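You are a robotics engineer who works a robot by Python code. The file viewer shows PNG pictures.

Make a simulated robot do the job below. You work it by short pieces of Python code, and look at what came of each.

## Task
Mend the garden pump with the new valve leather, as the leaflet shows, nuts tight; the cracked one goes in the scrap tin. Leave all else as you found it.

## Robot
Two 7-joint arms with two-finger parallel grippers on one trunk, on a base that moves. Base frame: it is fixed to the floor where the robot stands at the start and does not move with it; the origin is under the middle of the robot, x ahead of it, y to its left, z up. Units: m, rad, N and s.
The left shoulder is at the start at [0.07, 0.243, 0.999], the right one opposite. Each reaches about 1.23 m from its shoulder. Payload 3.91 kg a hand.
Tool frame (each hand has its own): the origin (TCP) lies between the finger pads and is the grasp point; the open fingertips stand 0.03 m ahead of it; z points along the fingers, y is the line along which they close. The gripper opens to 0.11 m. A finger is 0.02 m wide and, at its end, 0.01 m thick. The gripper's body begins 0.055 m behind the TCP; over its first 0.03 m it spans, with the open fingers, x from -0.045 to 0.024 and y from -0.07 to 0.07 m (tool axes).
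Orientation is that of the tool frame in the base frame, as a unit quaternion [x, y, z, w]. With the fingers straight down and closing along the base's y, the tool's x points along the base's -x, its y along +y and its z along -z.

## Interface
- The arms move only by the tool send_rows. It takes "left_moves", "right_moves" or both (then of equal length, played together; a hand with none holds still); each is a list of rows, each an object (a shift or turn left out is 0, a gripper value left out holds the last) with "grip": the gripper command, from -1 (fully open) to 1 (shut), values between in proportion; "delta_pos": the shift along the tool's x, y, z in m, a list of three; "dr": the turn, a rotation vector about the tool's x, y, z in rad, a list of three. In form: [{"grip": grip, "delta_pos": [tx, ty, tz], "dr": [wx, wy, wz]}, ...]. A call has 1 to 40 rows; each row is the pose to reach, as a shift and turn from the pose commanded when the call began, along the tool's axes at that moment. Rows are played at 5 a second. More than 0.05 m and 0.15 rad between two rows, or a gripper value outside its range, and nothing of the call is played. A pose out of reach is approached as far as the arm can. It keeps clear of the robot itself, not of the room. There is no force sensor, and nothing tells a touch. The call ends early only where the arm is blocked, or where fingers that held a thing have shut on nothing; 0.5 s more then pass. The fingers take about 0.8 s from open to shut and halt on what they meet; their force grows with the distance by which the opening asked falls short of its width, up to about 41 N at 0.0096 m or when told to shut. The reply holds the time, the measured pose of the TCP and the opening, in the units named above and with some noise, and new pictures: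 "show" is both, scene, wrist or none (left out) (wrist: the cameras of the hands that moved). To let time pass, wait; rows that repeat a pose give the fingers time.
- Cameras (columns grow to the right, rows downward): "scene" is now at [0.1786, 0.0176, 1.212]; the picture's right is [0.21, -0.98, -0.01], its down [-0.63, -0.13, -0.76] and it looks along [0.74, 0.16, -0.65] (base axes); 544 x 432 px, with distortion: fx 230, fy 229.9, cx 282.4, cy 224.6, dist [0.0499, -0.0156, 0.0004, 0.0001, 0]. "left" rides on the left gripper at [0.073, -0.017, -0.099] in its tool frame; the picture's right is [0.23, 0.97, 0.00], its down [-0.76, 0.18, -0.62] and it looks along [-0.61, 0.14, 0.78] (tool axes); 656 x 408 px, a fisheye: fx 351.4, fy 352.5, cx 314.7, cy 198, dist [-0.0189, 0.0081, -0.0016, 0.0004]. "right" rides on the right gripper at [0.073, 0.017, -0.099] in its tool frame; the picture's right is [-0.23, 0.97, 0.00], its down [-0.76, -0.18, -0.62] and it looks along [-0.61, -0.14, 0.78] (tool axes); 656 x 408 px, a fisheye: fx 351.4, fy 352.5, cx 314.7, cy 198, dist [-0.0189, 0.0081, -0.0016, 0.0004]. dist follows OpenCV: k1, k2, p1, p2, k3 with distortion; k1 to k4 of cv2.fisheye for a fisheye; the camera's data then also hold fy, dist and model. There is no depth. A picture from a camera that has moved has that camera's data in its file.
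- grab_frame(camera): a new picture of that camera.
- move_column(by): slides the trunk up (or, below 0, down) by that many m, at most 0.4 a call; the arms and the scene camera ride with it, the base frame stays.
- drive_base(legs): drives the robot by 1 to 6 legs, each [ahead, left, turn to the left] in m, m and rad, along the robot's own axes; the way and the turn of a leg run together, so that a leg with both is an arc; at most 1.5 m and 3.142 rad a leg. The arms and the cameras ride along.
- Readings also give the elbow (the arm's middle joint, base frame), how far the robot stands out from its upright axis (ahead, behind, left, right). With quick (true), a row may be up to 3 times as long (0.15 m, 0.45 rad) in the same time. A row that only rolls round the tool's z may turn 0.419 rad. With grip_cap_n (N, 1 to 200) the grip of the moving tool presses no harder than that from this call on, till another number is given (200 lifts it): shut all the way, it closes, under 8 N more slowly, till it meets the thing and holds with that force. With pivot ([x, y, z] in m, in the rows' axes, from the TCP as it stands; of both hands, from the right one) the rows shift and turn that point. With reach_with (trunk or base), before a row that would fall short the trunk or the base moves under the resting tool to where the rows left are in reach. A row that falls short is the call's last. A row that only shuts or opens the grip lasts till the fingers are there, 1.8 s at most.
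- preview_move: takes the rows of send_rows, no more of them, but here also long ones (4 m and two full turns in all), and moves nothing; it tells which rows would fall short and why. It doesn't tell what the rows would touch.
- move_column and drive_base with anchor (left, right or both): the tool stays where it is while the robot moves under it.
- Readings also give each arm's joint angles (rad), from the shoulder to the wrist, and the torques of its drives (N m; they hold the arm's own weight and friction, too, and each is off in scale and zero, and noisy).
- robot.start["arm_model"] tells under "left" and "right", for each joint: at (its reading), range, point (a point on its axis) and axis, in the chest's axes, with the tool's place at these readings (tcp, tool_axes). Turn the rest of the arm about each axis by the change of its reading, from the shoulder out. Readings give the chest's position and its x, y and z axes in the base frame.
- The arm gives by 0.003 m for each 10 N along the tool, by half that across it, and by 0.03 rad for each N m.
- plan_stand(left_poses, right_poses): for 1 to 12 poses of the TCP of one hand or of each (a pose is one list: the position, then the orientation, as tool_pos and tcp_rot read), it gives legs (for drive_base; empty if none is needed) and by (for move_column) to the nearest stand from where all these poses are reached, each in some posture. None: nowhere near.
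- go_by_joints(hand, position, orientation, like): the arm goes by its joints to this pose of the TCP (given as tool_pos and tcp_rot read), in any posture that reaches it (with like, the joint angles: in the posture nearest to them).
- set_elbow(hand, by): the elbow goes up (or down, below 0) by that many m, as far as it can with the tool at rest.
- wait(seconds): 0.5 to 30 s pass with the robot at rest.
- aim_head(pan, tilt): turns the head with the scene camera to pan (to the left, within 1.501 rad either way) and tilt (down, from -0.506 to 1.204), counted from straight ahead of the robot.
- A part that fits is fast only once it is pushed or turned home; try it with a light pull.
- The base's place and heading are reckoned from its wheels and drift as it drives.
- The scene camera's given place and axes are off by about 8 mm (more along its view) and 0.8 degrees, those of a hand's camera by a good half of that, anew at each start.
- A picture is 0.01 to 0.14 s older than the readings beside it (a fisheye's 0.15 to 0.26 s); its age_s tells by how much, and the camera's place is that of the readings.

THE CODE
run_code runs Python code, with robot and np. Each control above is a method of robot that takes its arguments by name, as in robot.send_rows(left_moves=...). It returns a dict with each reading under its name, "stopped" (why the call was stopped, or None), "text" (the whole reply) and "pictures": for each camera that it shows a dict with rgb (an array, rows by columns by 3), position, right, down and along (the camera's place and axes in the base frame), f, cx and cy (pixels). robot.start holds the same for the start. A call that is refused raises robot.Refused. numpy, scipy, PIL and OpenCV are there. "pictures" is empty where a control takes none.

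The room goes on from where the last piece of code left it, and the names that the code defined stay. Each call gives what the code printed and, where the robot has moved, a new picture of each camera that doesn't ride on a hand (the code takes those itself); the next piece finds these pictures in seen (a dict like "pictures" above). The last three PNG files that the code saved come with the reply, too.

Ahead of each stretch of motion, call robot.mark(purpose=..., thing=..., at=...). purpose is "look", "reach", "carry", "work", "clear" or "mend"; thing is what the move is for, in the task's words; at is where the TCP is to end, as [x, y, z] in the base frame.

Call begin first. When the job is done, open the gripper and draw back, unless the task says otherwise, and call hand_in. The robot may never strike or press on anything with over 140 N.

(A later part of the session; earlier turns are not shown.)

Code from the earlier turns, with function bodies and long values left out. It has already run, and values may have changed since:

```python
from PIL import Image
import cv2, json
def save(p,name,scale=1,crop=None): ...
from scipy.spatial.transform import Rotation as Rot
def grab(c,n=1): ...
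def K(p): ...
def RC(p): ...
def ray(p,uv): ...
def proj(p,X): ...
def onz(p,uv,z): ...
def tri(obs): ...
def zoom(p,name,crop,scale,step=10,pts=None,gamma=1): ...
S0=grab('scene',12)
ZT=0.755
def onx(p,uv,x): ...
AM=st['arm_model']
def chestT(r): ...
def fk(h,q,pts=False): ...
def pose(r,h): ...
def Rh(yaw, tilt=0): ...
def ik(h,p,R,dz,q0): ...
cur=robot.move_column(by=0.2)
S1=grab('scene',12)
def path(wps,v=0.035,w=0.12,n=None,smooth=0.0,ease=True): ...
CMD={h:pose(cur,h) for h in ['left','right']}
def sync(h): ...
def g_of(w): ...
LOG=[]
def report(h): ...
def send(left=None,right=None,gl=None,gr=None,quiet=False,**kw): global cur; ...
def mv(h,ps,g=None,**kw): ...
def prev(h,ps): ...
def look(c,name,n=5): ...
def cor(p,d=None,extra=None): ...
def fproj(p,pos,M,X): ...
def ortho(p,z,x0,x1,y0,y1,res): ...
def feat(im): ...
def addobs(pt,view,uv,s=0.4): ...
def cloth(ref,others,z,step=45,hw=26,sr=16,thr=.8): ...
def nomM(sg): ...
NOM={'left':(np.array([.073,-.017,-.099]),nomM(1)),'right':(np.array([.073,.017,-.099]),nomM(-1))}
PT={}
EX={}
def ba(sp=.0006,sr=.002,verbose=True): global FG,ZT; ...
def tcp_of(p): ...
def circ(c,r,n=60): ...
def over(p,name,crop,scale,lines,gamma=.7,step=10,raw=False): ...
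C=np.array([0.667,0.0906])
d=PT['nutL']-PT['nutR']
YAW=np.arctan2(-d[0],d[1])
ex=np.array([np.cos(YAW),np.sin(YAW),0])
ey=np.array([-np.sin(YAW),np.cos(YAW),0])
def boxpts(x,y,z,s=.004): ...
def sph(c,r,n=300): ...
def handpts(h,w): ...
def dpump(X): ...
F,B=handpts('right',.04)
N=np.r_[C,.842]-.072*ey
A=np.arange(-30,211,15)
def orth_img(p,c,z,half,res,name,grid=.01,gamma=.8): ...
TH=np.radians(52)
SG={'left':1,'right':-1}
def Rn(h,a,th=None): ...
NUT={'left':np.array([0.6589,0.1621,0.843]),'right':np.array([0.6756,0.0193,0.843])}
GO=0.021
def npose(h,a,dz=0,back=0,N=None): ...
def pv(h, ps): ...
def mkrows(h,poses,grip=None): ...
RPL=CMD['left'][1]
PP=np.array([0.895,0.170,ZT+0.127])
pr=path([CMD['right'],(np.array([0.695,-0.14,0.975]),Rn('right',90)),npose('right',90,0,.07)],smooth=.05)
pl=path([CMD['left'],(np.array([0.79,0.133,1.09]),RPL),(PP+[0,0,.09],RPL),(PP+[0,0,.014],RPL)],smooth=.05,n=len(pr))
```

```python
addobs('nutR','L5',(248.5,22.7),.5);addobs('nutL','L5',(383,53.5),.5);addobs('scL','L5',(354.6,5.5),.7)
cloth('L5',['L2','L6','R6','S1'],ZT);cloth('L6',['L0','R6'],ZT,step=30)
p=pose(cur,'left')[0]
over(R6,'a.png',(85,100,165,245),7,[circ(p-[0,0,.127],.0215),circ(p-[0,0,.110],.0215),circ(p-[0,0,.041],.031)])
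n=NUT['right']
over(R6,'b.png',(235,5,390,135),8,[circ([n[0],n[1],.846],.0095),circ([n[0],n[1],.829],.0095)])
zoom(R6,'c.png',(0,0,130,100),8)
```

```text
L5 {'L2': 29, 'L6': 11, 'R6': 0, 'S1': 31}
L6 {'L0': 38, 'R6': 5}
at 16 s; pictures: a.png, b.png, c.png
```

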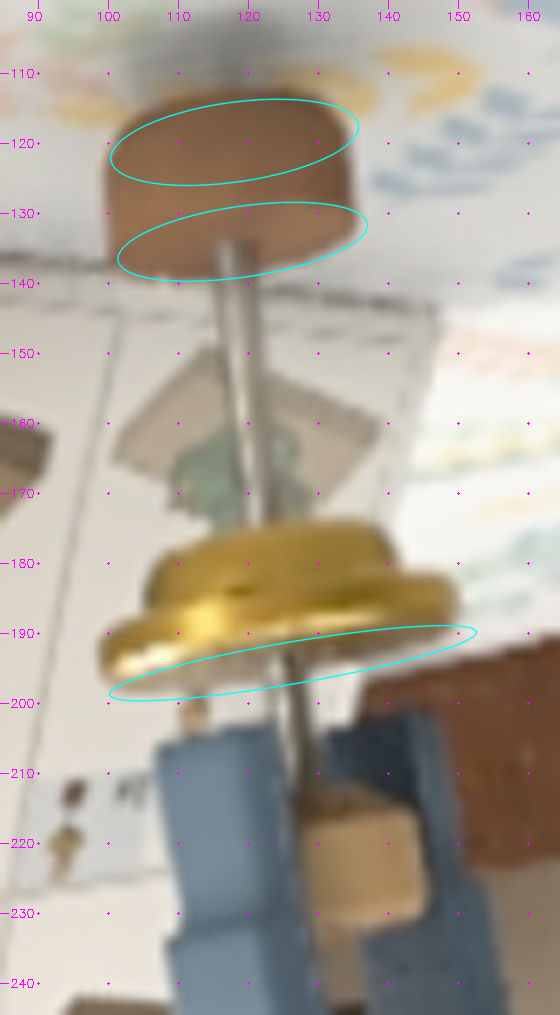

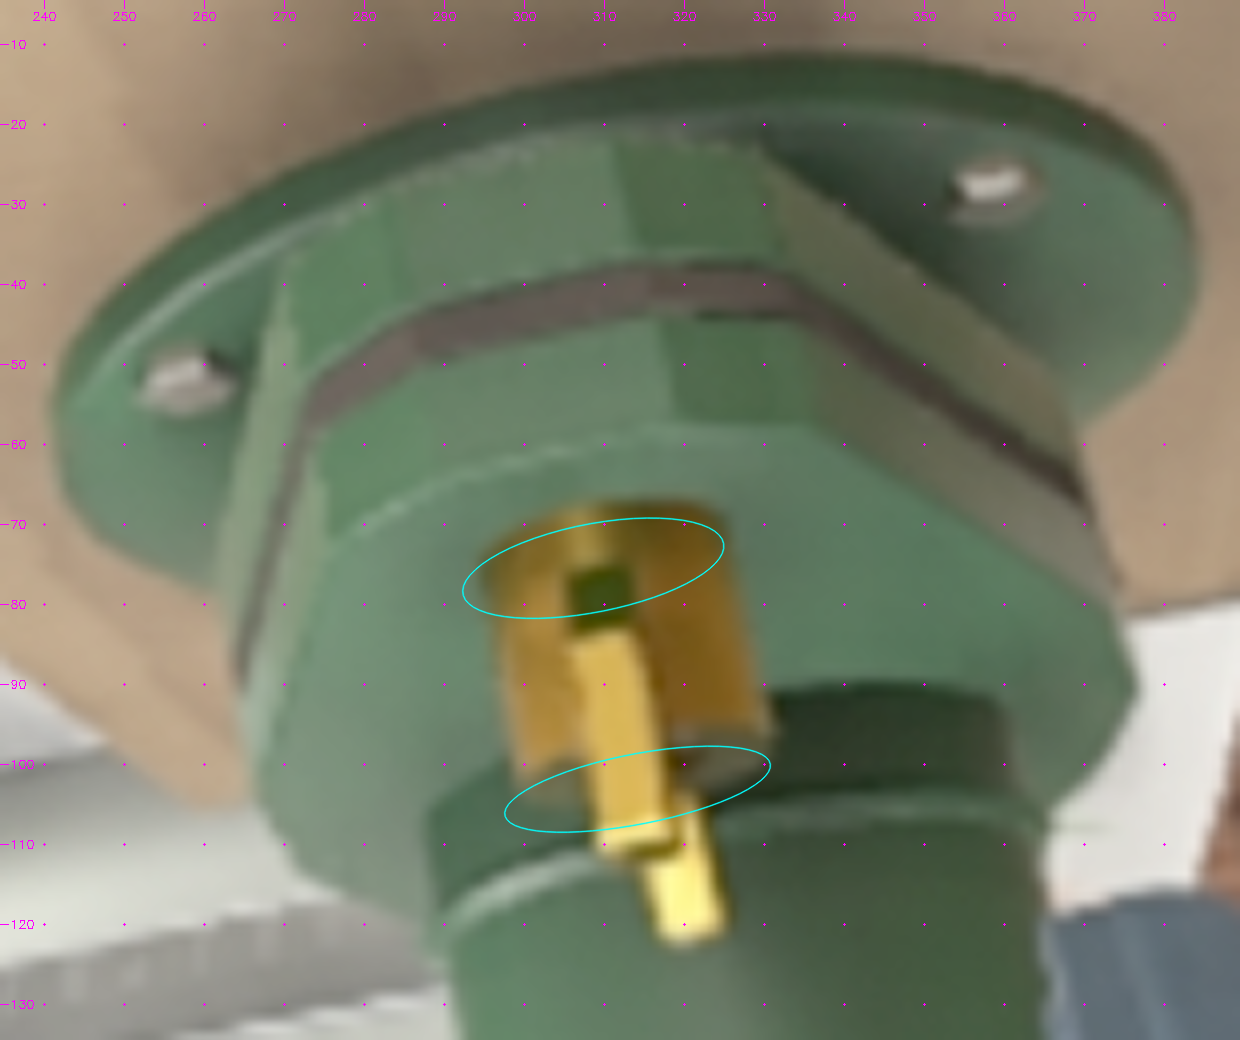

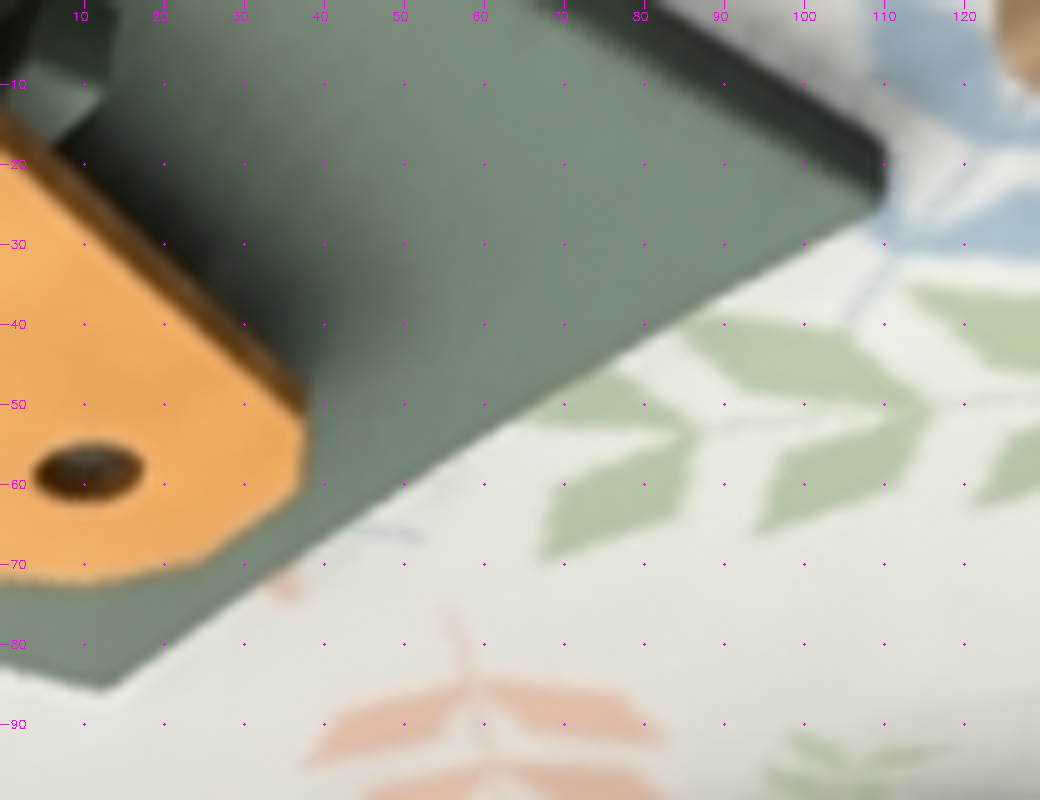

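```python
addobs('holeL','R6',(10.5,58.5),.6);addobs('matFL','R6',(12.5,86),.7);addobs('nutR','R6',(315,100.8),1);addobs('scR','R6',(358.7,29.5),1)
mv('left',[(PP+[0,0,d],RPL) for d in(.008,.003,.001,0)],1,quiet=True)
report('left');PLSET=CMD['left'];PLSET_meas=pose(cur,'left');look('left','L7')
robot.mark(purpose='clear',thing='plunger',at=list(PP+[0,0,.06]))
mv('left',[CMD['left']]*3,[g_of(.034),g_of(.045),g_of(.06)])
look('right','R7');look('left','L8')
zoom(R7,'a.png',(75,85,175,245),6)
zoom(L8,'l.png',(150,20,480,320),3,20)
```

```text
left t 16.9 pos [0.8939 0.1693 0.8834] err mm [-1.1 -0.7  0.9] rot err [ 0.    -0.004 -0.001] w 0.0331 stopped None
   q [1.379, 0.639, -1.477, 1.539, 1.391, -1.525, 1.021] tau [60.0, 2.9, 25.51, 7.95, 0.19, 0.13, -0.24]
left t 17.8 pos [0.8935 0.1692 0.8835] err mm [-1.5 -0.8  1. ] rot err [ 0.    -0.002 -0.003] w 0.0597 stopped None
   q [1.379, 0.639, -1.475, 1.538, 1.393, -1.525, 1.019] tau [57.73, 1.01, 23.64, 3.46, 0.41, 0.07, -0.17]
at 18 s; pictures: scene, a.png, l.png
```

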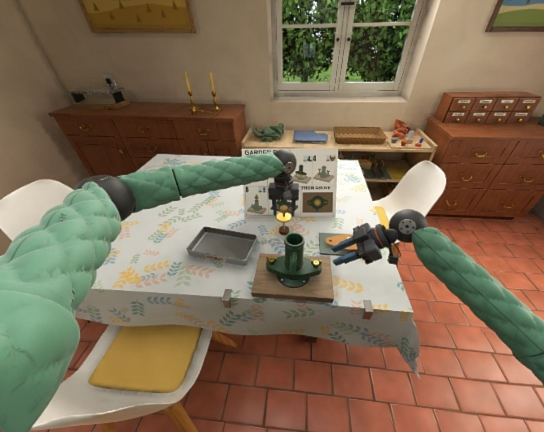

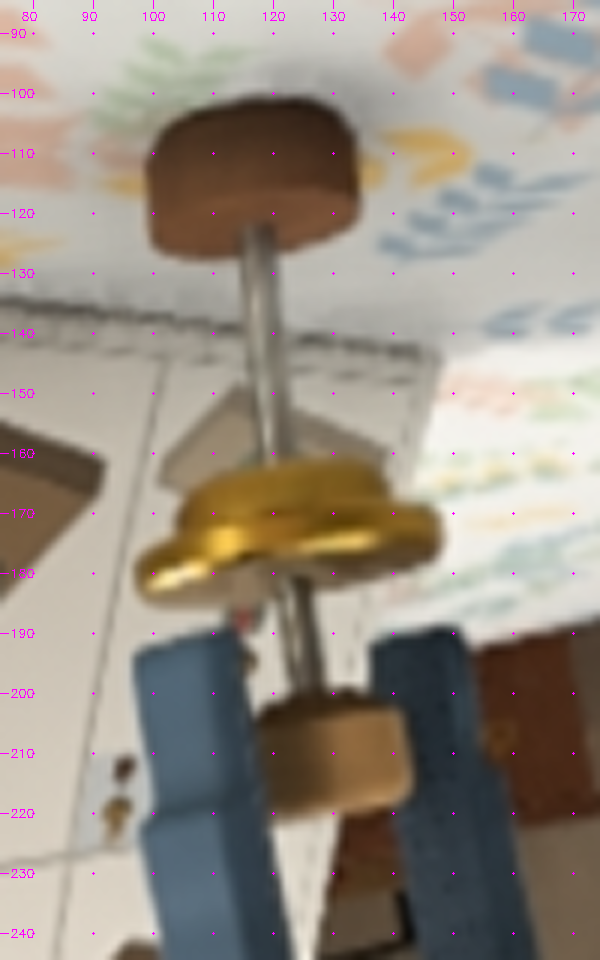

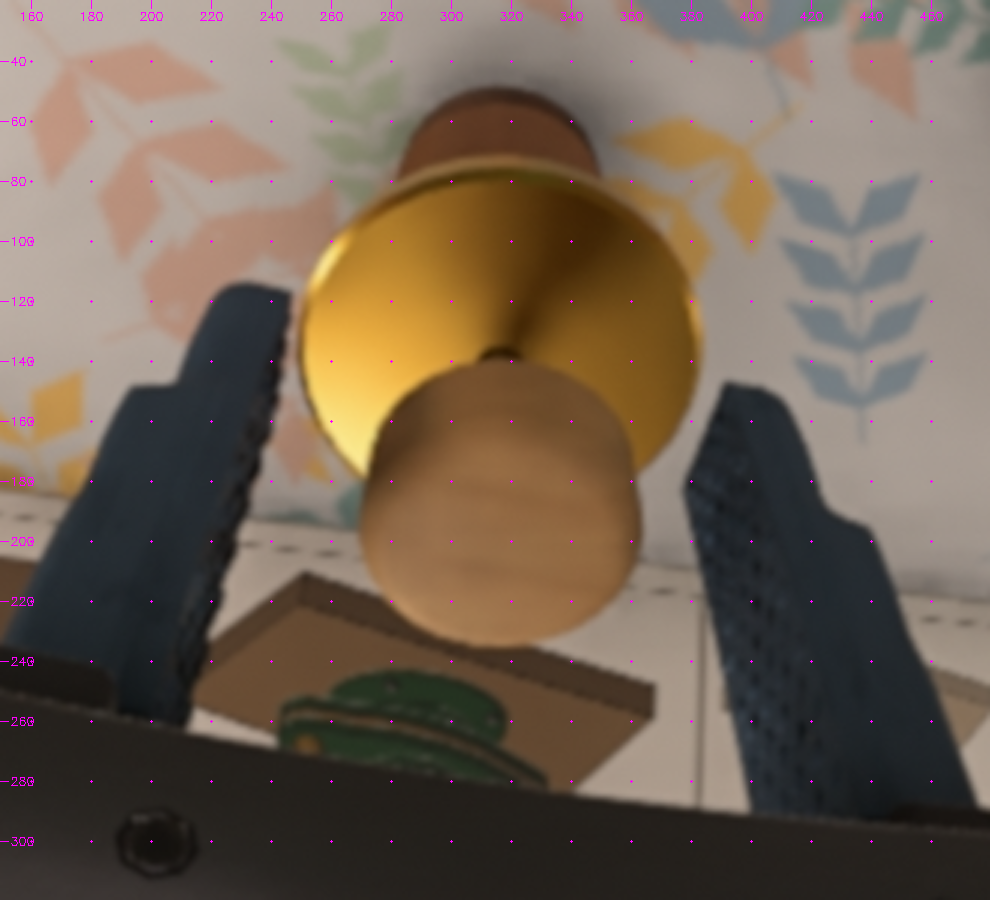

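```python
def dplunger(X):
    a=np.hypot(X[:,0]-.894,X[:,1]-.169);o=[]
    for r,zt in[(.017,.887),(.031,.844)]:
        b=X[:,2]-zt;o.append(np.where(b>0,np.hypot(np.maximum(a-r,0),b),a-r))
    return np.minimum(*o)
def clr(h,ps,w):
    Pn=np.vstack(handpts(h,w))
    print(h,'pump',[int(1000*dpump(p+R.apply(Pn)).min()) for p,R in ps],'\n plunger',[int(1000*dplunger(p+R.apply(Pn)).min()) for p,R in ps],'\n zmin',min((p+R.apply(Pn))[:,2].min() for p,R in ps))
sync('left')
pl=path([CMD['left'],(PP+[-.003,0,.085],RPL),(np.array([0.665,0.275,0.945]),Rn('left',90)),npose('left',90,0,.06)],smooth=.04)
clr('left',pl,.06);pv('left',pl)
robot.mark(purpose='reach',thing='left wing nut',at=list(npose('left',90)[0]))
mv('left',pl,np.r_[[g_of(.06)]*4,np.linspace(g_of(.06),g_of(.044),len(pl)-4)])
look('left','L9')
n=NUT['left']
over(L9,'b.png',(235,5,405,145),7,[circ([n[0],n[1],.846],.0095),circ([n[0],n[1],.829],.0095)])
save(L9,'l.png',2);Image.open('l.png').rotate(180).save('l.png')
for h in ['right','left']:
    pv(h,[npose(h,90)]+[npose(h,a) for a in [60,30,15,0,30,60,90,120,150,165,180,150,120,90,60,30,15,0]])
```

```text
left pump [119, 134, 144, 137, 130, 127, 122, 111, 102, 96, 94, 89, 86, 88, 93, 101, 111, 108, 89, 80] 
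 plunger [12, 20, 46, 51, 54, 60, 66, 74, 82, 92, 101, 112, 123, 135, 148, 162, 176, 183, 177, 175] 
 zmin 0.8665186277055413
left every row is in reach
left t 23.0 pos [0.6517 0.2257 0.8925] err mm [ 0.2  0.2 -0.4] rot err [-0.001  0.     0.004] w 0.0439 stopped None
   q [0.955, 1.203, -1.218, 2.114, 1.909, -0.759, -0.885] tau [32.62, 16.79, 21.09, 6.11, 0.63, 0.57, -0.23]
right every row is in reach
left every row is in reach
at 23 s; pictures: scene, b.png, l.png
```

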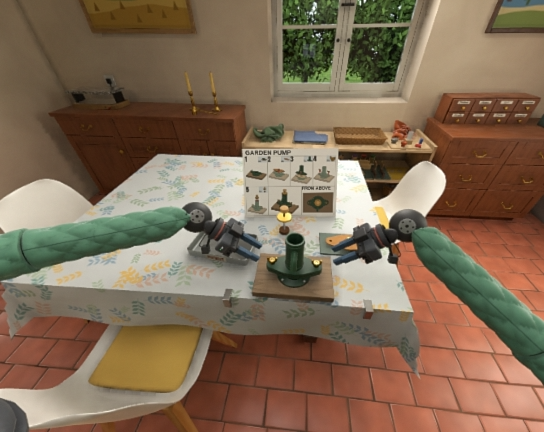

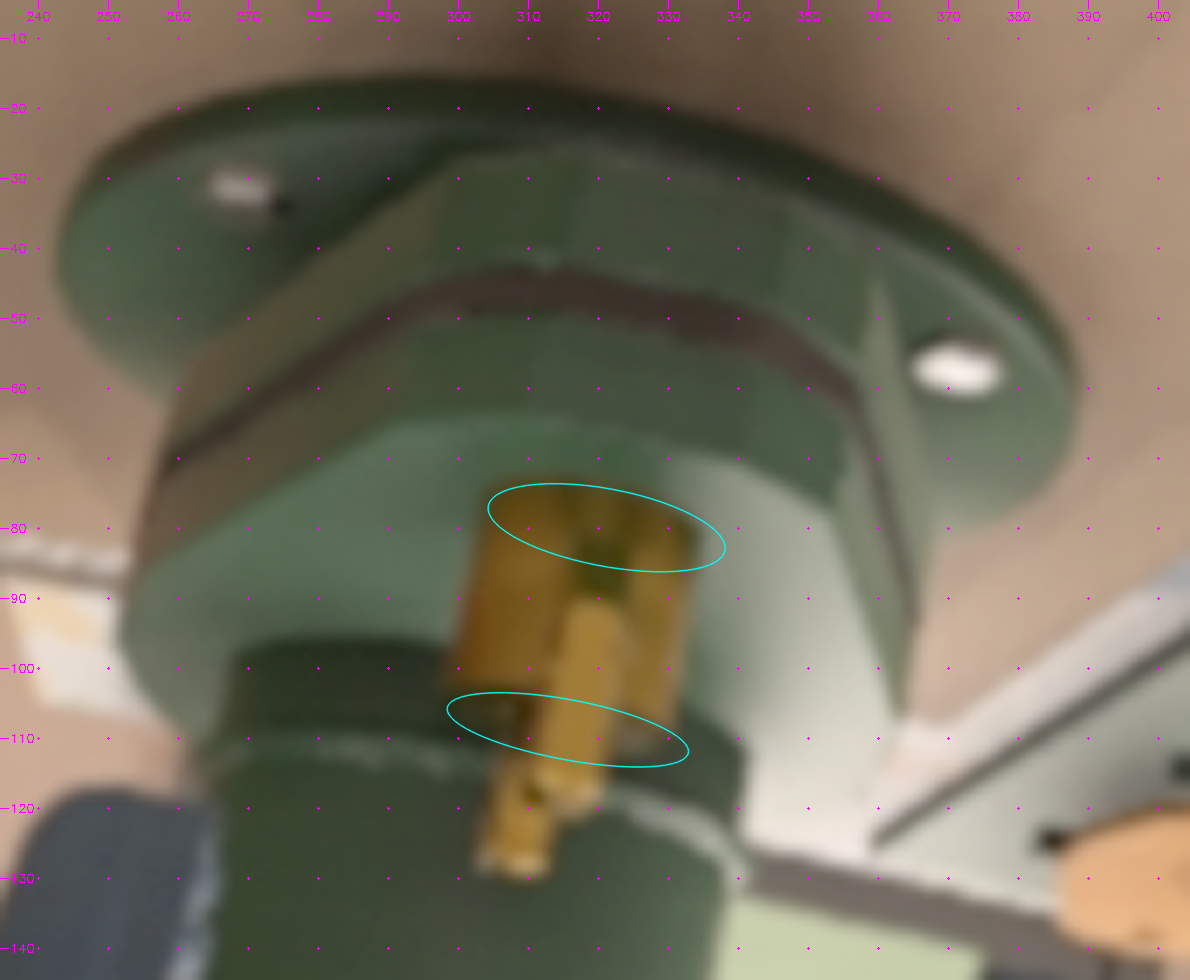

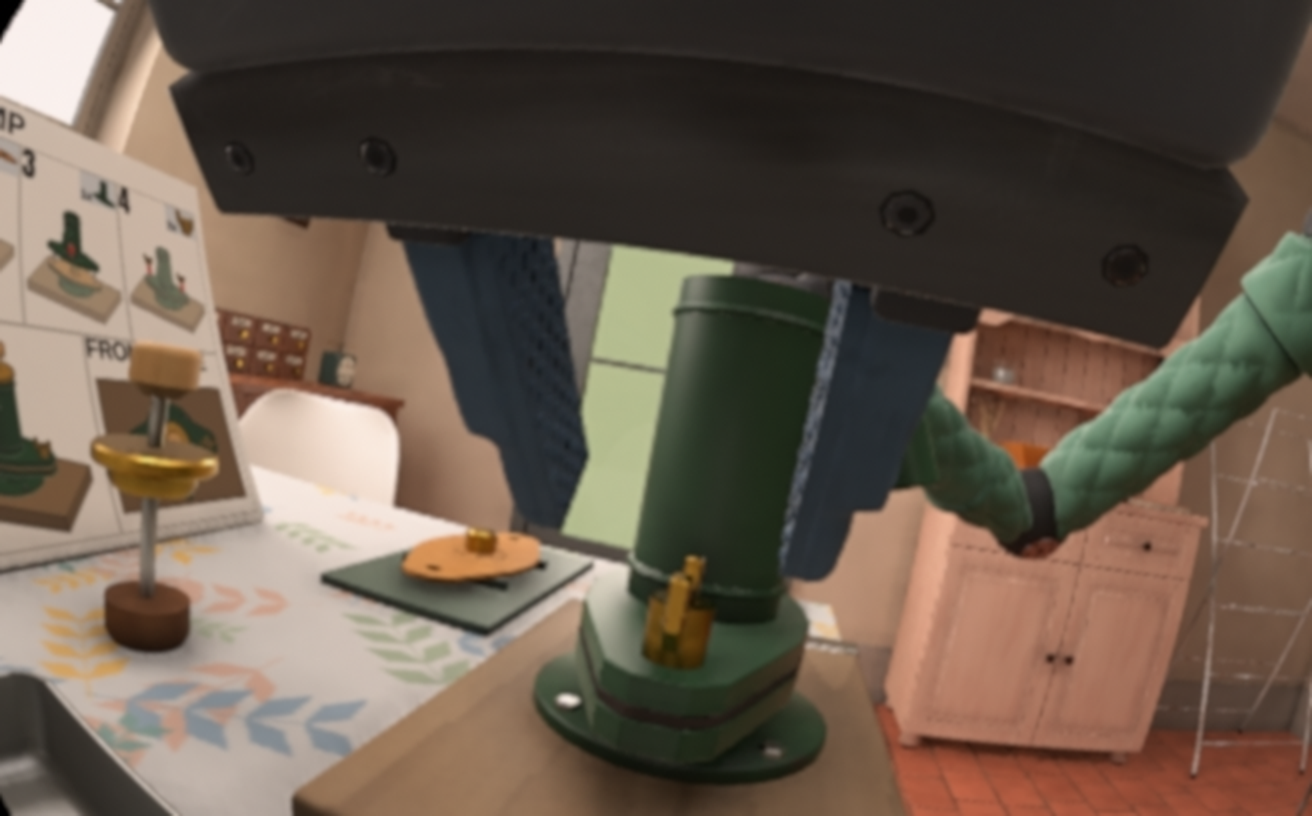

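```python
look('scene','S9')
print(cur['left_elbow'],cur['right_elbow'],cur['chest position'])
r=robot.preview_move(left_moves=mkrows('left',[npose('left',a) for a in (90,120,150,180)]),right_moves=mkrows('right',[npose('right',a) for a in (90,60,30,0)]))
print(r)
q=cor(R6)
for uv in [(656-120,408-290),(656-155,408-274),(656-168,408-285)]:
    o,d=ray(q,uv);print([ (o+d*(y-o[1])/d[1]).round(3) for y in(.4,.6,.8)])
def simik(h,q,ps,every=3):
    q=np.array(q,float);Tc=chestT(cur);rg=np.array(AM[h]['range']);out=[]
    Tc=Tc@np.linalg.inv(Tc)@Tc
    T0=Tc@fk(h,q);p0,R0_=pose(cur,h);E=np.eye(4);E[:3,:3]=R0_.as_matrix();E[:3,3]=p0;Tc=E@np.linalg.inv(fk(h,cur[h+'_joint angles']))
    for p,R in ps:
        for it in range(6):
            T,P,A=fk(h,q,True);T=Tc@T;P=P@Tc[:3,:3].T+Tc[:3,3];A=A@Tc[:3,:3].T
            J=np.vstack([np.cross(A,T[:3,3]-P).T,A.T]);e=np.r_[p-T[:3,3],(R*Rot.from_matrix(T[:3,:3]).inv()).as_rotvec()]
            dq=np.linalg.pinv(J)@e;lim=((q+dq<rg[:,0])|(q+dq>rg[:,1]))
            if lim.any(): J[:,lim]=0;dq=np.linalg.pinv(J)@e
            q=q+dq
        out.append((q.copy(),P[3]))
    for qq,el in out[::every]+[out[-1]]: print(qq.round(2),el.round(2))
    return q
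print('replay');simik('left',LOG[-2]['left_joint angles'],pl,20)
print('left');simik('left',cur['left_joint angles'],[npose('left',a) for a in list(range(90,181,5))+list(range(175,-1,-5))+list(range(5,181,5))],6)
print('right');simik('right',cur['right_joint angles'],[npose('right',a) for a in list(range(90,-1,-5))+list(range(5,181,5))],6)
zoom(S9,'a.png',(0,290,260,432),5,20)
```

```text
[0.2612, 0.7331, 1.0764] [0.3612, -0.5542, 0.8688] [0.0339, 0.0022, 1.2011]
{'stopped': None, 'text': 'every row is in reach', 'every row is in reach': '', 'pictures': {}}
[array([0.256, 0.4  , 0.828]), array([0.108, 0.6  , 0.803]), array([-0.04 ,  0.8  ,  0.778])]
[array([0.346, 0.4  , 0.848]), array([0.229, 0.6  , 0.83 ]), array([0.113, 0.8  , 0.812])]
[array([0.368, 0.4  , 0.825]), array([0.259, 0.6  , 0.799]), array([0.151, 0.8  , 0.773])]
replay
[ 1.39  0.64 -1.47  1.54  1.4  -1.54  1.02] [0.55 0.54 1.11]
[ 0.99  1.21 -1.26  2.11  1.92 -0.75 -0.89] [0.3  0.74 1.08]
left
[ 0.95  1.11 -1.27  2.09  1.79 -0.71 -0.81] [0.33 0.71 1.04]
[ 0.85  1.14 -1.24  2.26  0.89 -0.6   0.29] [0.3  0.72 1.03]
[ 0.64  1.01 -1.06  2.37  0.29 -1.06  0.96] [0.3  0.68 0.95]
[ 0.58  0.79 -1.03  2.37  0.02 -1.61  1.27] [0.33 0.6  0.87]
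[ 0.64  1.01 -1.06  2.37  0.29 -1.06  0.96] [0.3  0.68 0.95]
[ 0.86  1.14 -1.25  2.26  0.88 -0.59  0.29] [0.3  0.72 1.03]
[ 1.04  1.12 -1.38  2.09  1.83 -0.67 -0.83] [0.34 0.71 1.06]
[ 1.06  1.   -1.33  1.91  2.11 -1.12 -1.35] [0.39 0.68 1.04]
[ 1.13  0.84 -1.37  1.75  2.15 -1.55 -1.67] [0.45 0.62 1.03]
[ 1.2   0.7  -1.44  1.66  2.07 -1.89 -1.97] [0.51 0.57 1.03]
[ 1.13  0.84 -1.36  1.75  2.15 -1.55 -1.67] [0.45 0.62 1.03]
[ 1.06  1.   -1.33  1.91  2.11 -1.12 -1.35] [0.39 0.68 1.04]
[ 1.04  1.12 -1.38  2.09  1.83 -0.67 -0.83] [0.34 0.71 1.06]
[ 0.95  1.15 -1.36  2.26  0.86 -0.56  0.34] [0.31 0.72 1.05]
[ 0.73  1.03 -1.16  2.37  0.28 -1.04  1.03] [0.31 0.69 0.97]
[ 0.67  0.82 -1.12  2.37  0.04 -1.61  1.34] [0.35 0.62 0.89]
[ 0.67  0.82 -1.12  2.37  0.04 -1.61  1.34] [0.35 0.62 0.89]
right
[ 0.64  0.58 -0.8   1.97  1.48 -1.22 -0.75] [ 0.39 -0.52  0.83]
[ 0.77  0.5  -0.87  1.76  1.76 -1.55 -1.19] [ 0.45 -0.48  0.86]
[ 0.89  0.39 -0.98  1.59  1.86 -1.9  -1.54] [ 0.51 -0.42  0.88]
[ 1.19  0.35 -1.41  1.48  2.   -2.   -1.98] [ 0.59 -0.39  1.  ]
[ 1.12  0.48 -1.32  1.59  2.06 -1.67 -1.63] [ 0.55 -0.46  0.98]
[ 1.04  0.63 -1.26  1.76  1.98 -1.28 -1.27] [ 0.5  -0.53  0.97]
[ 1.    0.75 -1.28  1.97  1.7  -0.86 -0.76] [ 0.46 -0.59  0.97]
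[ 0.92  0.79 -1.27  2.14  0.95 -0.75  0.15] [ 0.43 -0.6   0.95]
[ 0.72  0.66 -1.12  2.25  0.34 -1.13  0.76] [ 0.4  -0.55  0.87]
[ 0.63  0.47 -1.1   2.23 -0.03 -1.6   1.08] [ 0.4  -0.46  0.8 ]
[ 0.63  0.47 -1.1   2.23 -0.03 -1.6   1.08] [ 0.4  -0.46  0.8 ]
at 23 s; pictures: scene, a.png
```

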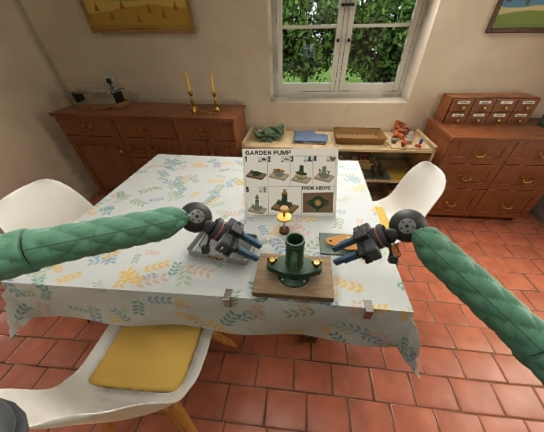

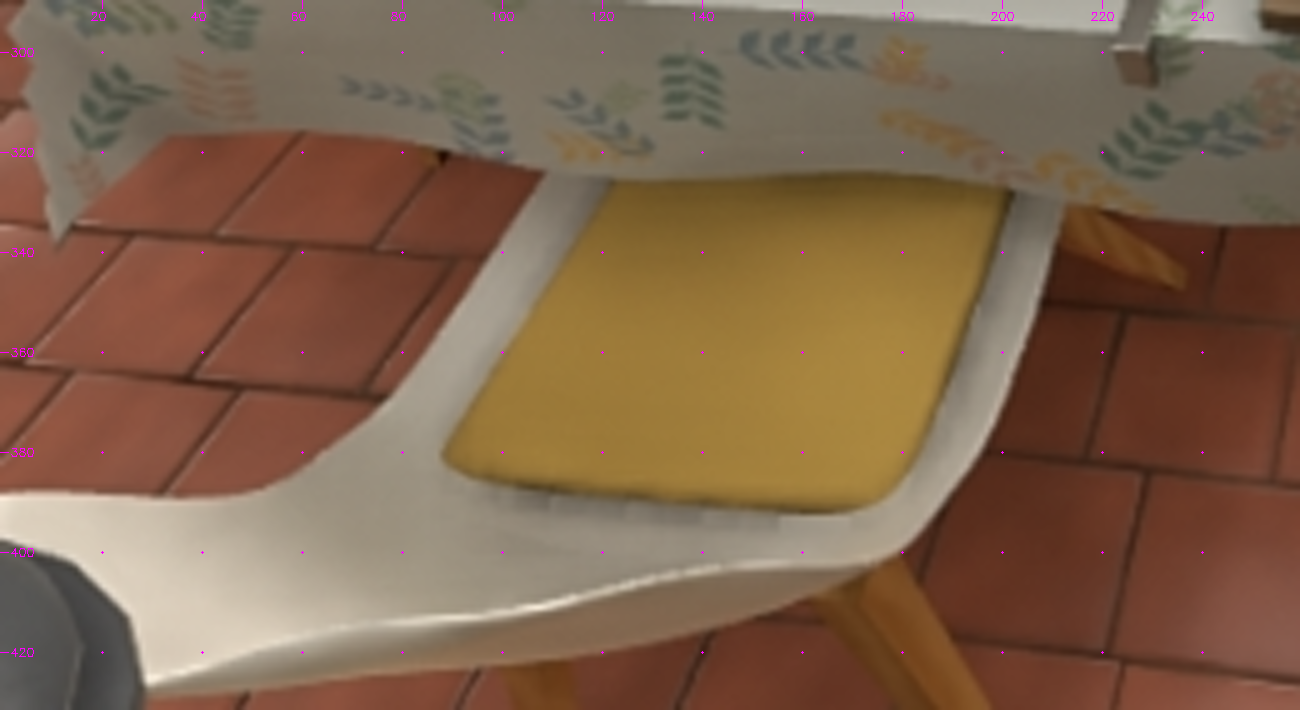

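```python
q=cor(S9);qr=cor(R6)
# near edge of the chair's back: match curve points of both views by the smallest ray gap
edgeR=np.array([(656-x/2,408-y/2) for x,y in [(238,590),(250,680),(290,760),(330,816)]])
edgeR2=np.array([(656-x/2,408-y/2) for x,y in [(310,548),(340,575),(380,645),(430,710),(480,742)]])
def dens(e): return np.vstack([np.linspace(a,b,30) for a,b in zip(e[:-1],e[1:])])
for uv in [(30,426),(60,416),(100,412)]:
    b=min((tri([(q,uv),(qr,u)]) for u in dens(edgeR)),key=lambda t:t[1][0]);print(uv,b)
    b=min((tri([(q,uv),(qr,u)]) for u in dens(edgeR2)),key=lambda t:t[1][0]);print(uv,b)
print(onz(q,(0,389),.65),onz(q,(0,389),.75))
def simik(h,q,ps,every=3,dz=0,show=True):
    q=np.array(q,float);rg=np.array(AM[h]['range']);out=[]
    p0,R0_=pose(cur,h);E=np.eye(4);E[:3,:3]=R0_.as_matrix();E[:3,3]=p0;Tc0=E@np.linalg.inv(fk(h,cur[h+'_joint angles']))
    seq=[(p0,R0_,d) for d in np.linspace(0,dz,10)]+[(p,R,dz) for p,R in ps]
    for p,R,d in seq:
        Tc=Tc0.copy();Tc[2,3]+=d
        for it in range(6):
            T,P,A=fk(h,q,True);T=Tc@T;P=P@Tc[:3,:3].T+Tc[:3,3];A=A@Tc[:3,:3].T
            J=np.vstack([np.cross(A,T[:3,3]-P).T,A.T]);e=np.r_[p-T[:3,3],(R*Rot.from_matrix(T[:3,:3]).inv()).as_rotvec()]
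            dq=np.linalg.pinv(J)@e;lim=((q+dq<rg[:,0])|(q+dq>rg[:,1]))
            if lim.any(): J[:,lim]=0;dq=np.linalg.pinv(J)@e
            q=q+dq
        out.append((q.copy(),P[3]))
    out=out[10:]
    if show:
        for qq,el in out[::every]+[out[-1]]: print(qq.round(2),el.round(2))
    return q
for dz in [.1,.15]:
    print(dz);simik('left',cur['left_joint angles'],[npose('left',a) for a in list(range(90,181,5))],6,dz)
    simik('right',cur['right_joint angles'],[npose('right',a) for a in list(range(90,-1,-5))+list(range(5,181,5))],18,dz)
```

```text
(30, 426) (array([0.1667, 0.5287, 0.807 ]), [0.011865842227263067, 0.011865842227263071])
(30, 426) (array([0.2009, 0.8281, 0.5039]), [0.0354941653325506, 0.03549416533255061])
(60, 416) (array([0.1947, 0.4854, 0.8106]), [0.0077748164744680555, 0.007774816474468108])
(60, 416) (array([0.24  , 0.7352, 0.5375]), [0.037362863499292145, 0.03736286349929213])
(100, 412) (array([0.2232, 0.4309, 0.7913]), [0.00035168328787538, 0.00035168328787547393])
(100, 412) (array([0.2624, 0.4486, 0.8217]), [0.051302696064015677, 0.05130269606401563])
[0.2218 0.835  0.65  ] [0.2159 0.7289 0.75  ]
0.1
[ 0.85  1.06 -1.31  1.98  1.79 -0.64 -0.95] [0.33 0.7  1.1 ]
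[ 0.68  1.08 -1.22  2.15  0.78 -0.5   0.24] [0.29 0.7  1.08]
[ 0.37  0.91 -0.93  2.25  0.16 -0.94  0.86] [0.24 0.65 0.97]
[ 0.28  0.68 -0.85  2.25 -0.18 -1.43  1.14] [0.24 0.56 0.88]
[ 0.28  0.68 -0.85  2.25 -0.18 -1.43  1.14] [0.24 0.56 0.88]
[ 0.54  0.57 -0.83  1.86  1.44 -1.15 -0.9 ] [ 0.36 -0.51  0.9 ]
[ 1.07  0.31 -1.39  1.37  1.84 -2.   -2.08] [ 0.56 -0.37  1.04]
[ 0.78  0.69 -1.16  1.86  1.6  -0.9  -0.88] [ 0.41 -0.56  0.99]
[ 0.27  0.33 -0.85  2.12 -0.24 -1.38  0.82] [ 0.25 -0.39  0.8 ]
[ 0.27  0.33 -0.85  2.12 -0.24 -1.38  0.82] [ 0.25 -0.39  0.8 ]
0.15
[ 0.8   1.02 -1.33  1.92  1.8  -0.6  -1.03] [0.33 0.69 1.13]
[ 0.6   1.04 -1.2   2.08  0.75 -0.46  0.19] [0.28 0.69 1.1 ]
[ 0.24  0.85 -0.84  2.18  0.11 -0.88  0.78] [0.21 0.63 0.98]
[ 0.14  0.6  -0.74  2.18 -0.26 -1.32  1.05] [0.18 0.53 0.89]
[ 0.14  0.6  -0.74  2.18 -0.26 -1.32  1.05] [0.18 0.53 0.89]
[ 0.51  0.55 -0.85  1.8   1.44 -1.11 -0.98] [ 0.34 -0.5   0.94]
[ 1.    0.28 -1.36  1.3   1.74 -2.   -2.14] [ 0.55 -0.36  1.06]
[ 0.66  0.64 -1.06  1.8   1.55 -0.95 -0.96] [ 0.38 -0.54  0.99]
[ 0.09  0.21 -0.7   2.05 -0.33 -1.22  0.65] [ 0.17 -0.33  0.82]
[ 0.09  0.21 -0.7   2.05 -0.33 -1.22  0.65] [ 0.17 -0.33  0.82]
at 23 s; pictures: none, as the robot has not moved
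```

```python
addobs('nutL','L9',(314.5,107.7),1);addobs('scL','L9',(270,32.5),1)
NUT={'left':np.array([0.6585,0.1621,0.8455]),'right':np.array([0.6752,0.0193,0.8455])}
# the measured pose at rest, averaged with the earlier readings of the same stand
def rest(h,k):
    ps=[pose(r,h) for r in LOG[-k:]];return np.mean([p for p,_ in ps],0),Rot.concatenate([R for _,R in ps]).mean()
print([r['right_tool_pos'] for r in LOG[-4:]])
CMD['right']=rest('right',4)
robot.mark(purpose='reach',thing='both wing nuts',at=list(npose('right',90)[0]))
send(left=path([CMD['left'],npose('left',90)],n=5),right=path([CMD['right'],npose('right',90)],n=5))
def two(tag,name='a.png',crop=(225,85,405,205),sc=4,ov=True,gamma=.7):
    ims=[]
    for h,c in [('left','L'),('right','R')]:
        p=look(h,c+tag);n=NUT[h]
        over(p,'t.png',crop,sc,[circ([n[0],n[1],.8455],.009),circ([n[0],n[1],.8285],.009)] if ov else [],step=0,gamma=gamma);ims.append(np.array(Image.open('t.png').rotate(180)))
    import os;os.remove('t.png');Image.fromarray(np.hstack(ims)).save(name)
two('10')
```

```text
[[0.6853, -0.0539, 0.8997], [0.6855, -0.054, 0.8998], [0.6855, -0.054, 0.8997], [0.6851, -0.0526, 0.8993]]
left t 24.9 pos [0.6568 0.1786 0.8582] err mm [ 0.2  0.1 -0.2] rot err [-0.002  0.001  0.003] w 0.0439 stopped None
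   q [0.965, 1.114, -1.283, 2.093, 1.801, -0.705, -0.806] tau [37.31, 17.03, 21.64, 6.43, 0.6, 0.79, -0.14]
right t 24.9 pos [0.6759 0.0052 0.8578] err mm [-1.2  2.3 -0.6] rot err [-0.009 -0.01  -0.004] w 0.0441 stopped None
   q [0.637, 0.588, -0.803, 1.977, 1.468, -1.215, -0.737] tau [31.17, 10.13, 9.48, 10.9, 0.62, 0.7, 0.29]
at 25 s; pictures: scene, a.png
```

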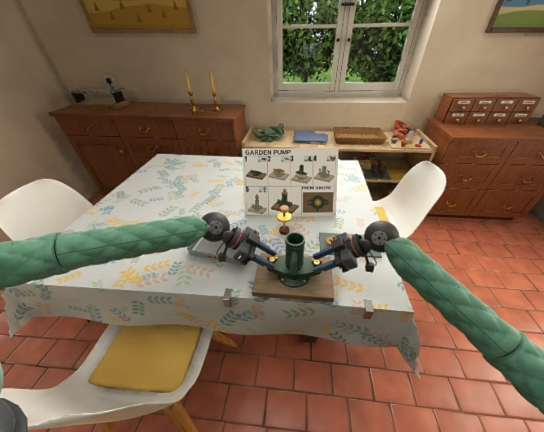

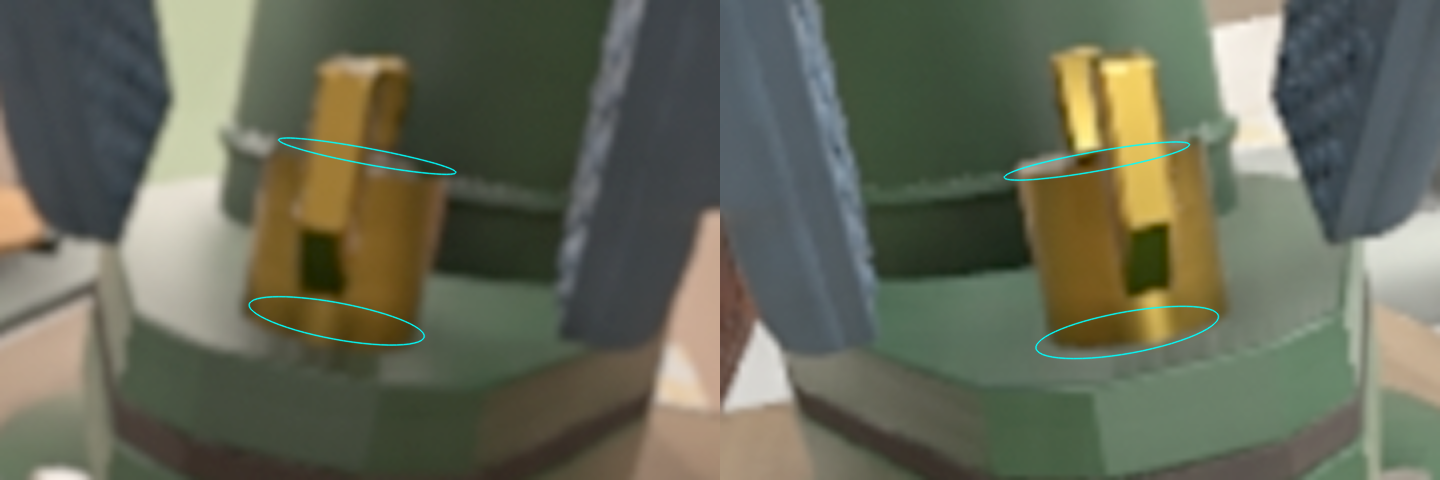

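```python
def nudge(h,dp,dr=(0,0,0)): CMD[h]=(CMD[h][0]+np.array(dp),Rot.from_rotvec(dr)*CMD[h][1])
nudge('right',[-.0013,.002,-.0006],[-.006,-.0065,-.0045])
NUT={'left':np.array([0.6587,0.1621,0.8455]),'right':np.array([0.6757,0.0193,0.8455])}
robot.mark(purpose='work',thing='both wing nuts, unscrewed',at=list(npose('right',0)[0]))
send(left=[npose('left',90)]*2,right=[npose('right',90)]*2,gl=[g_of(.034),1],gr=[g_of(.034),1])
two('11','a.png')
def sweep(al,ar,dzl=(0,0),dzr=None,step=8,ease=True):
    dzr=dzl if dzr is None else dzr
    n=int(np.ceil(max(abs(al[1]-al[0]),abs(ar[1]-ar[0]))/step))+1
    w=np.ones(n);w[0]=w[-1]=.5;t=np.cumsum(w)/w.sum()
    f=lambda ab,s: ab[0]+(ab[1]-ab[0])*s
    return dict(left=[npose('left',f(al,s),f(dzl,s)) for s in t],right=[npose('right',f(ar,s),f(dzr,s)) for s in t])
send(**sweep((90,150),(90,30),(0,.0004),step=6.5),gl=1,gr=1)
print(cur['left_elbow'],cur['right_elbow'])
two('12','b.png')
```

```text
left t 26.0 pos [0.6566 0.1782 0.8584] err mm [-0.2 -0.3 -0. ] rot err [-0.     0.005 -0.   ] w 0.0166 stopped None
   q [0.967, 1.112, -1.285, 2.093, 1.799, -0.712, -0.801] tau [37.69, 13.04, 21.55, 6.96, 0.44, 1.18, -0.02]
right t 26.0 pos [0.6783 0.0008 0.8597] err mm [ 0.7 -2.1  1.3] rot err [ 0.002 -0.    -0.006] w 0.0166 stopped None
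   q [0.635, 0.59, -0.796, 1.972, 1.482, -1.216, -0.742] tau [28.2, 11.28, 7.22, 12.56, 1.17, -0.03, 0.35]
left t 29.1 pos [0.6452 0.1696 0.8594] err mm [1.7 0.9 0.6] rot err [0.001 0.003 0.002] w 0.0166 stopped None
   q [0.656, 1.007, -1.073, 2.377, 0.297, -1.07, 0.97] tau [29.77, 13.72, 16.75, 12.0, -0.01, 1.56, -0.35]
right t 29.1 pos [0.6933 0.0118 0.859 ] err mm [ 2.4 -0.9  0.2] rot err [ 0.002 -0.005 -0.013] w 0.0166 stopped None
   q [0.969, 0.442, -1.091, 1.597, 1.927, -1.81, -1.557] tau [38.28, 6.8, 9.53, 12.2, 2.5, -2.69, 0.29]
[0.2738, 0.6827, 0.9584] [0.4943, -0.4418, 0.9252]
at 29 s; pictures: scene, a.png, b.png
```

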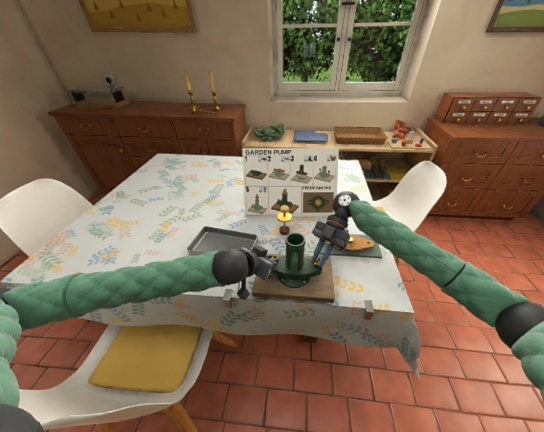

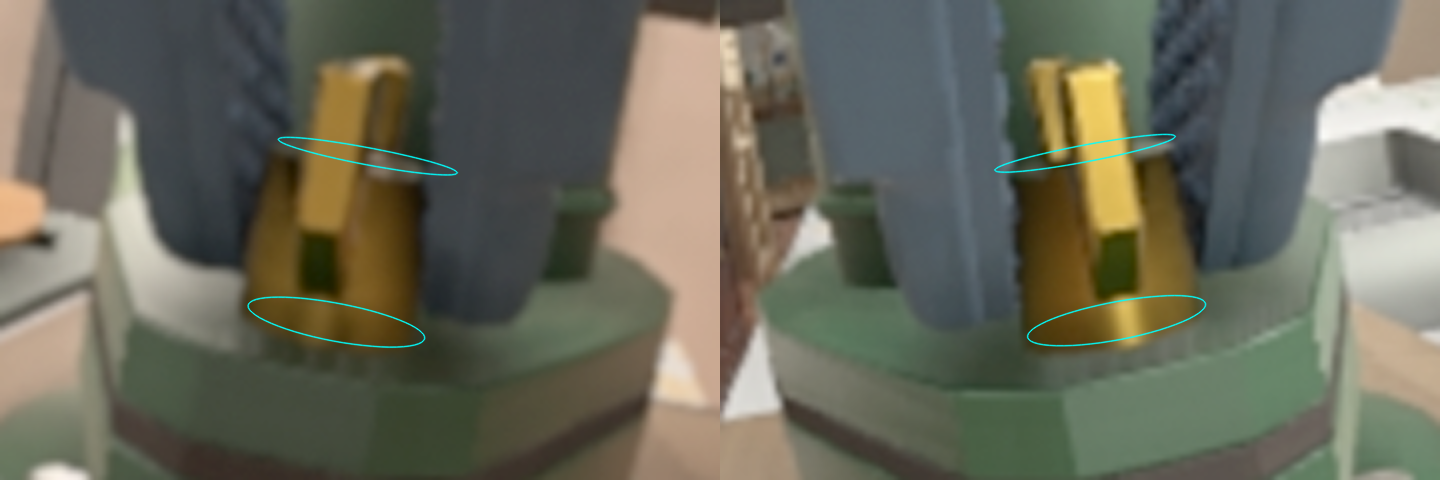

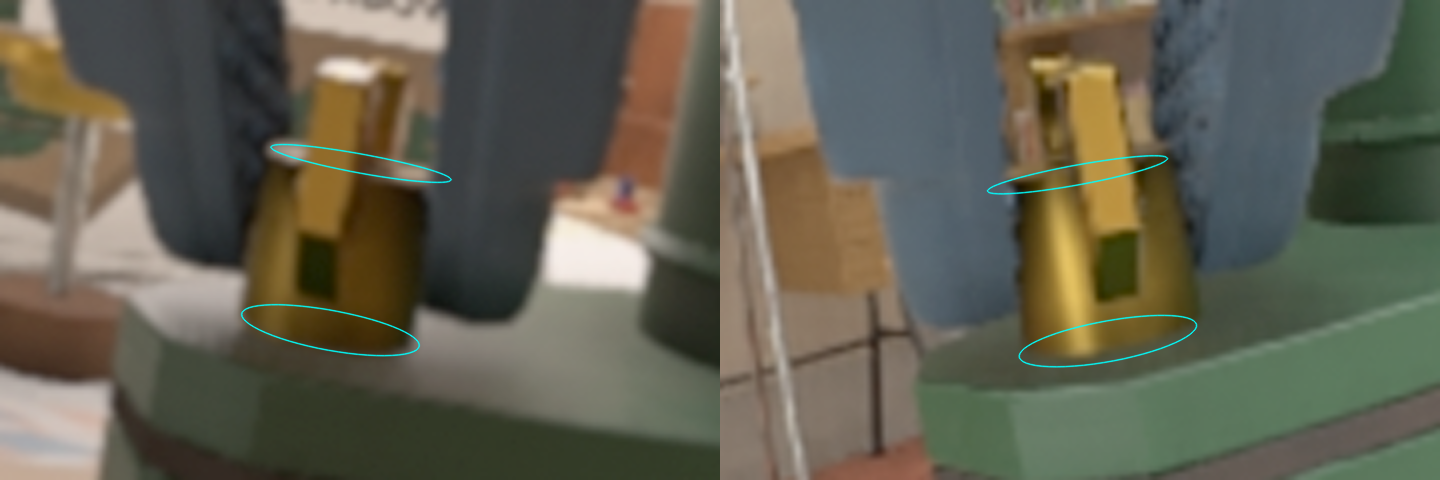

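```python
send(**sweep((150,178),(30,2),(.0004,.0004),step=6.5),gl=1,gr=1)
print(cur['left_elbow'],cur['right_elbow'])
two('13','b.png')
look('scene','S13');zoom(S13,'a.png',(230,190,380,320),7,0)
Image.fromarray(np.hstack([L13['rgb'][::-1,::-1],R13['rgb'][::-1,::-1]])).save('c.png')
```

```text
left t 30.7 pos [0.644  0.1601 0.8594] err mm [ 1.8 -0.7  0.6] rot err [ 0.002 -0.002  0.002] w 0.0166 stopped None
   q [0.609, 0.806, -1.051, 2.382, 0.033, -1.593, 1.265] tau [30.29, 9.73, 16.88, 13.61, 0.01, 1.45, -0.21]
right t 30.7 pos [0.6949 0.0209 0.8594] err mm [2.7 0.3 0.6] rot err [ 0.009 -0.002 -0.008] w 0.0166 stopped None
   q [1.269, 0.374, -1.511, 1.494, 2.079, -1.906, -1.984] tau [42.86, 3.04, 11.46, 8.29, 2.53, -3.05, 0.12]
[0.3135, 0.6114, 0.8823] [0.5633, -0.4046, 1.0443]
at 31 s; pictures: scene, b.png, a.png, c.png
```

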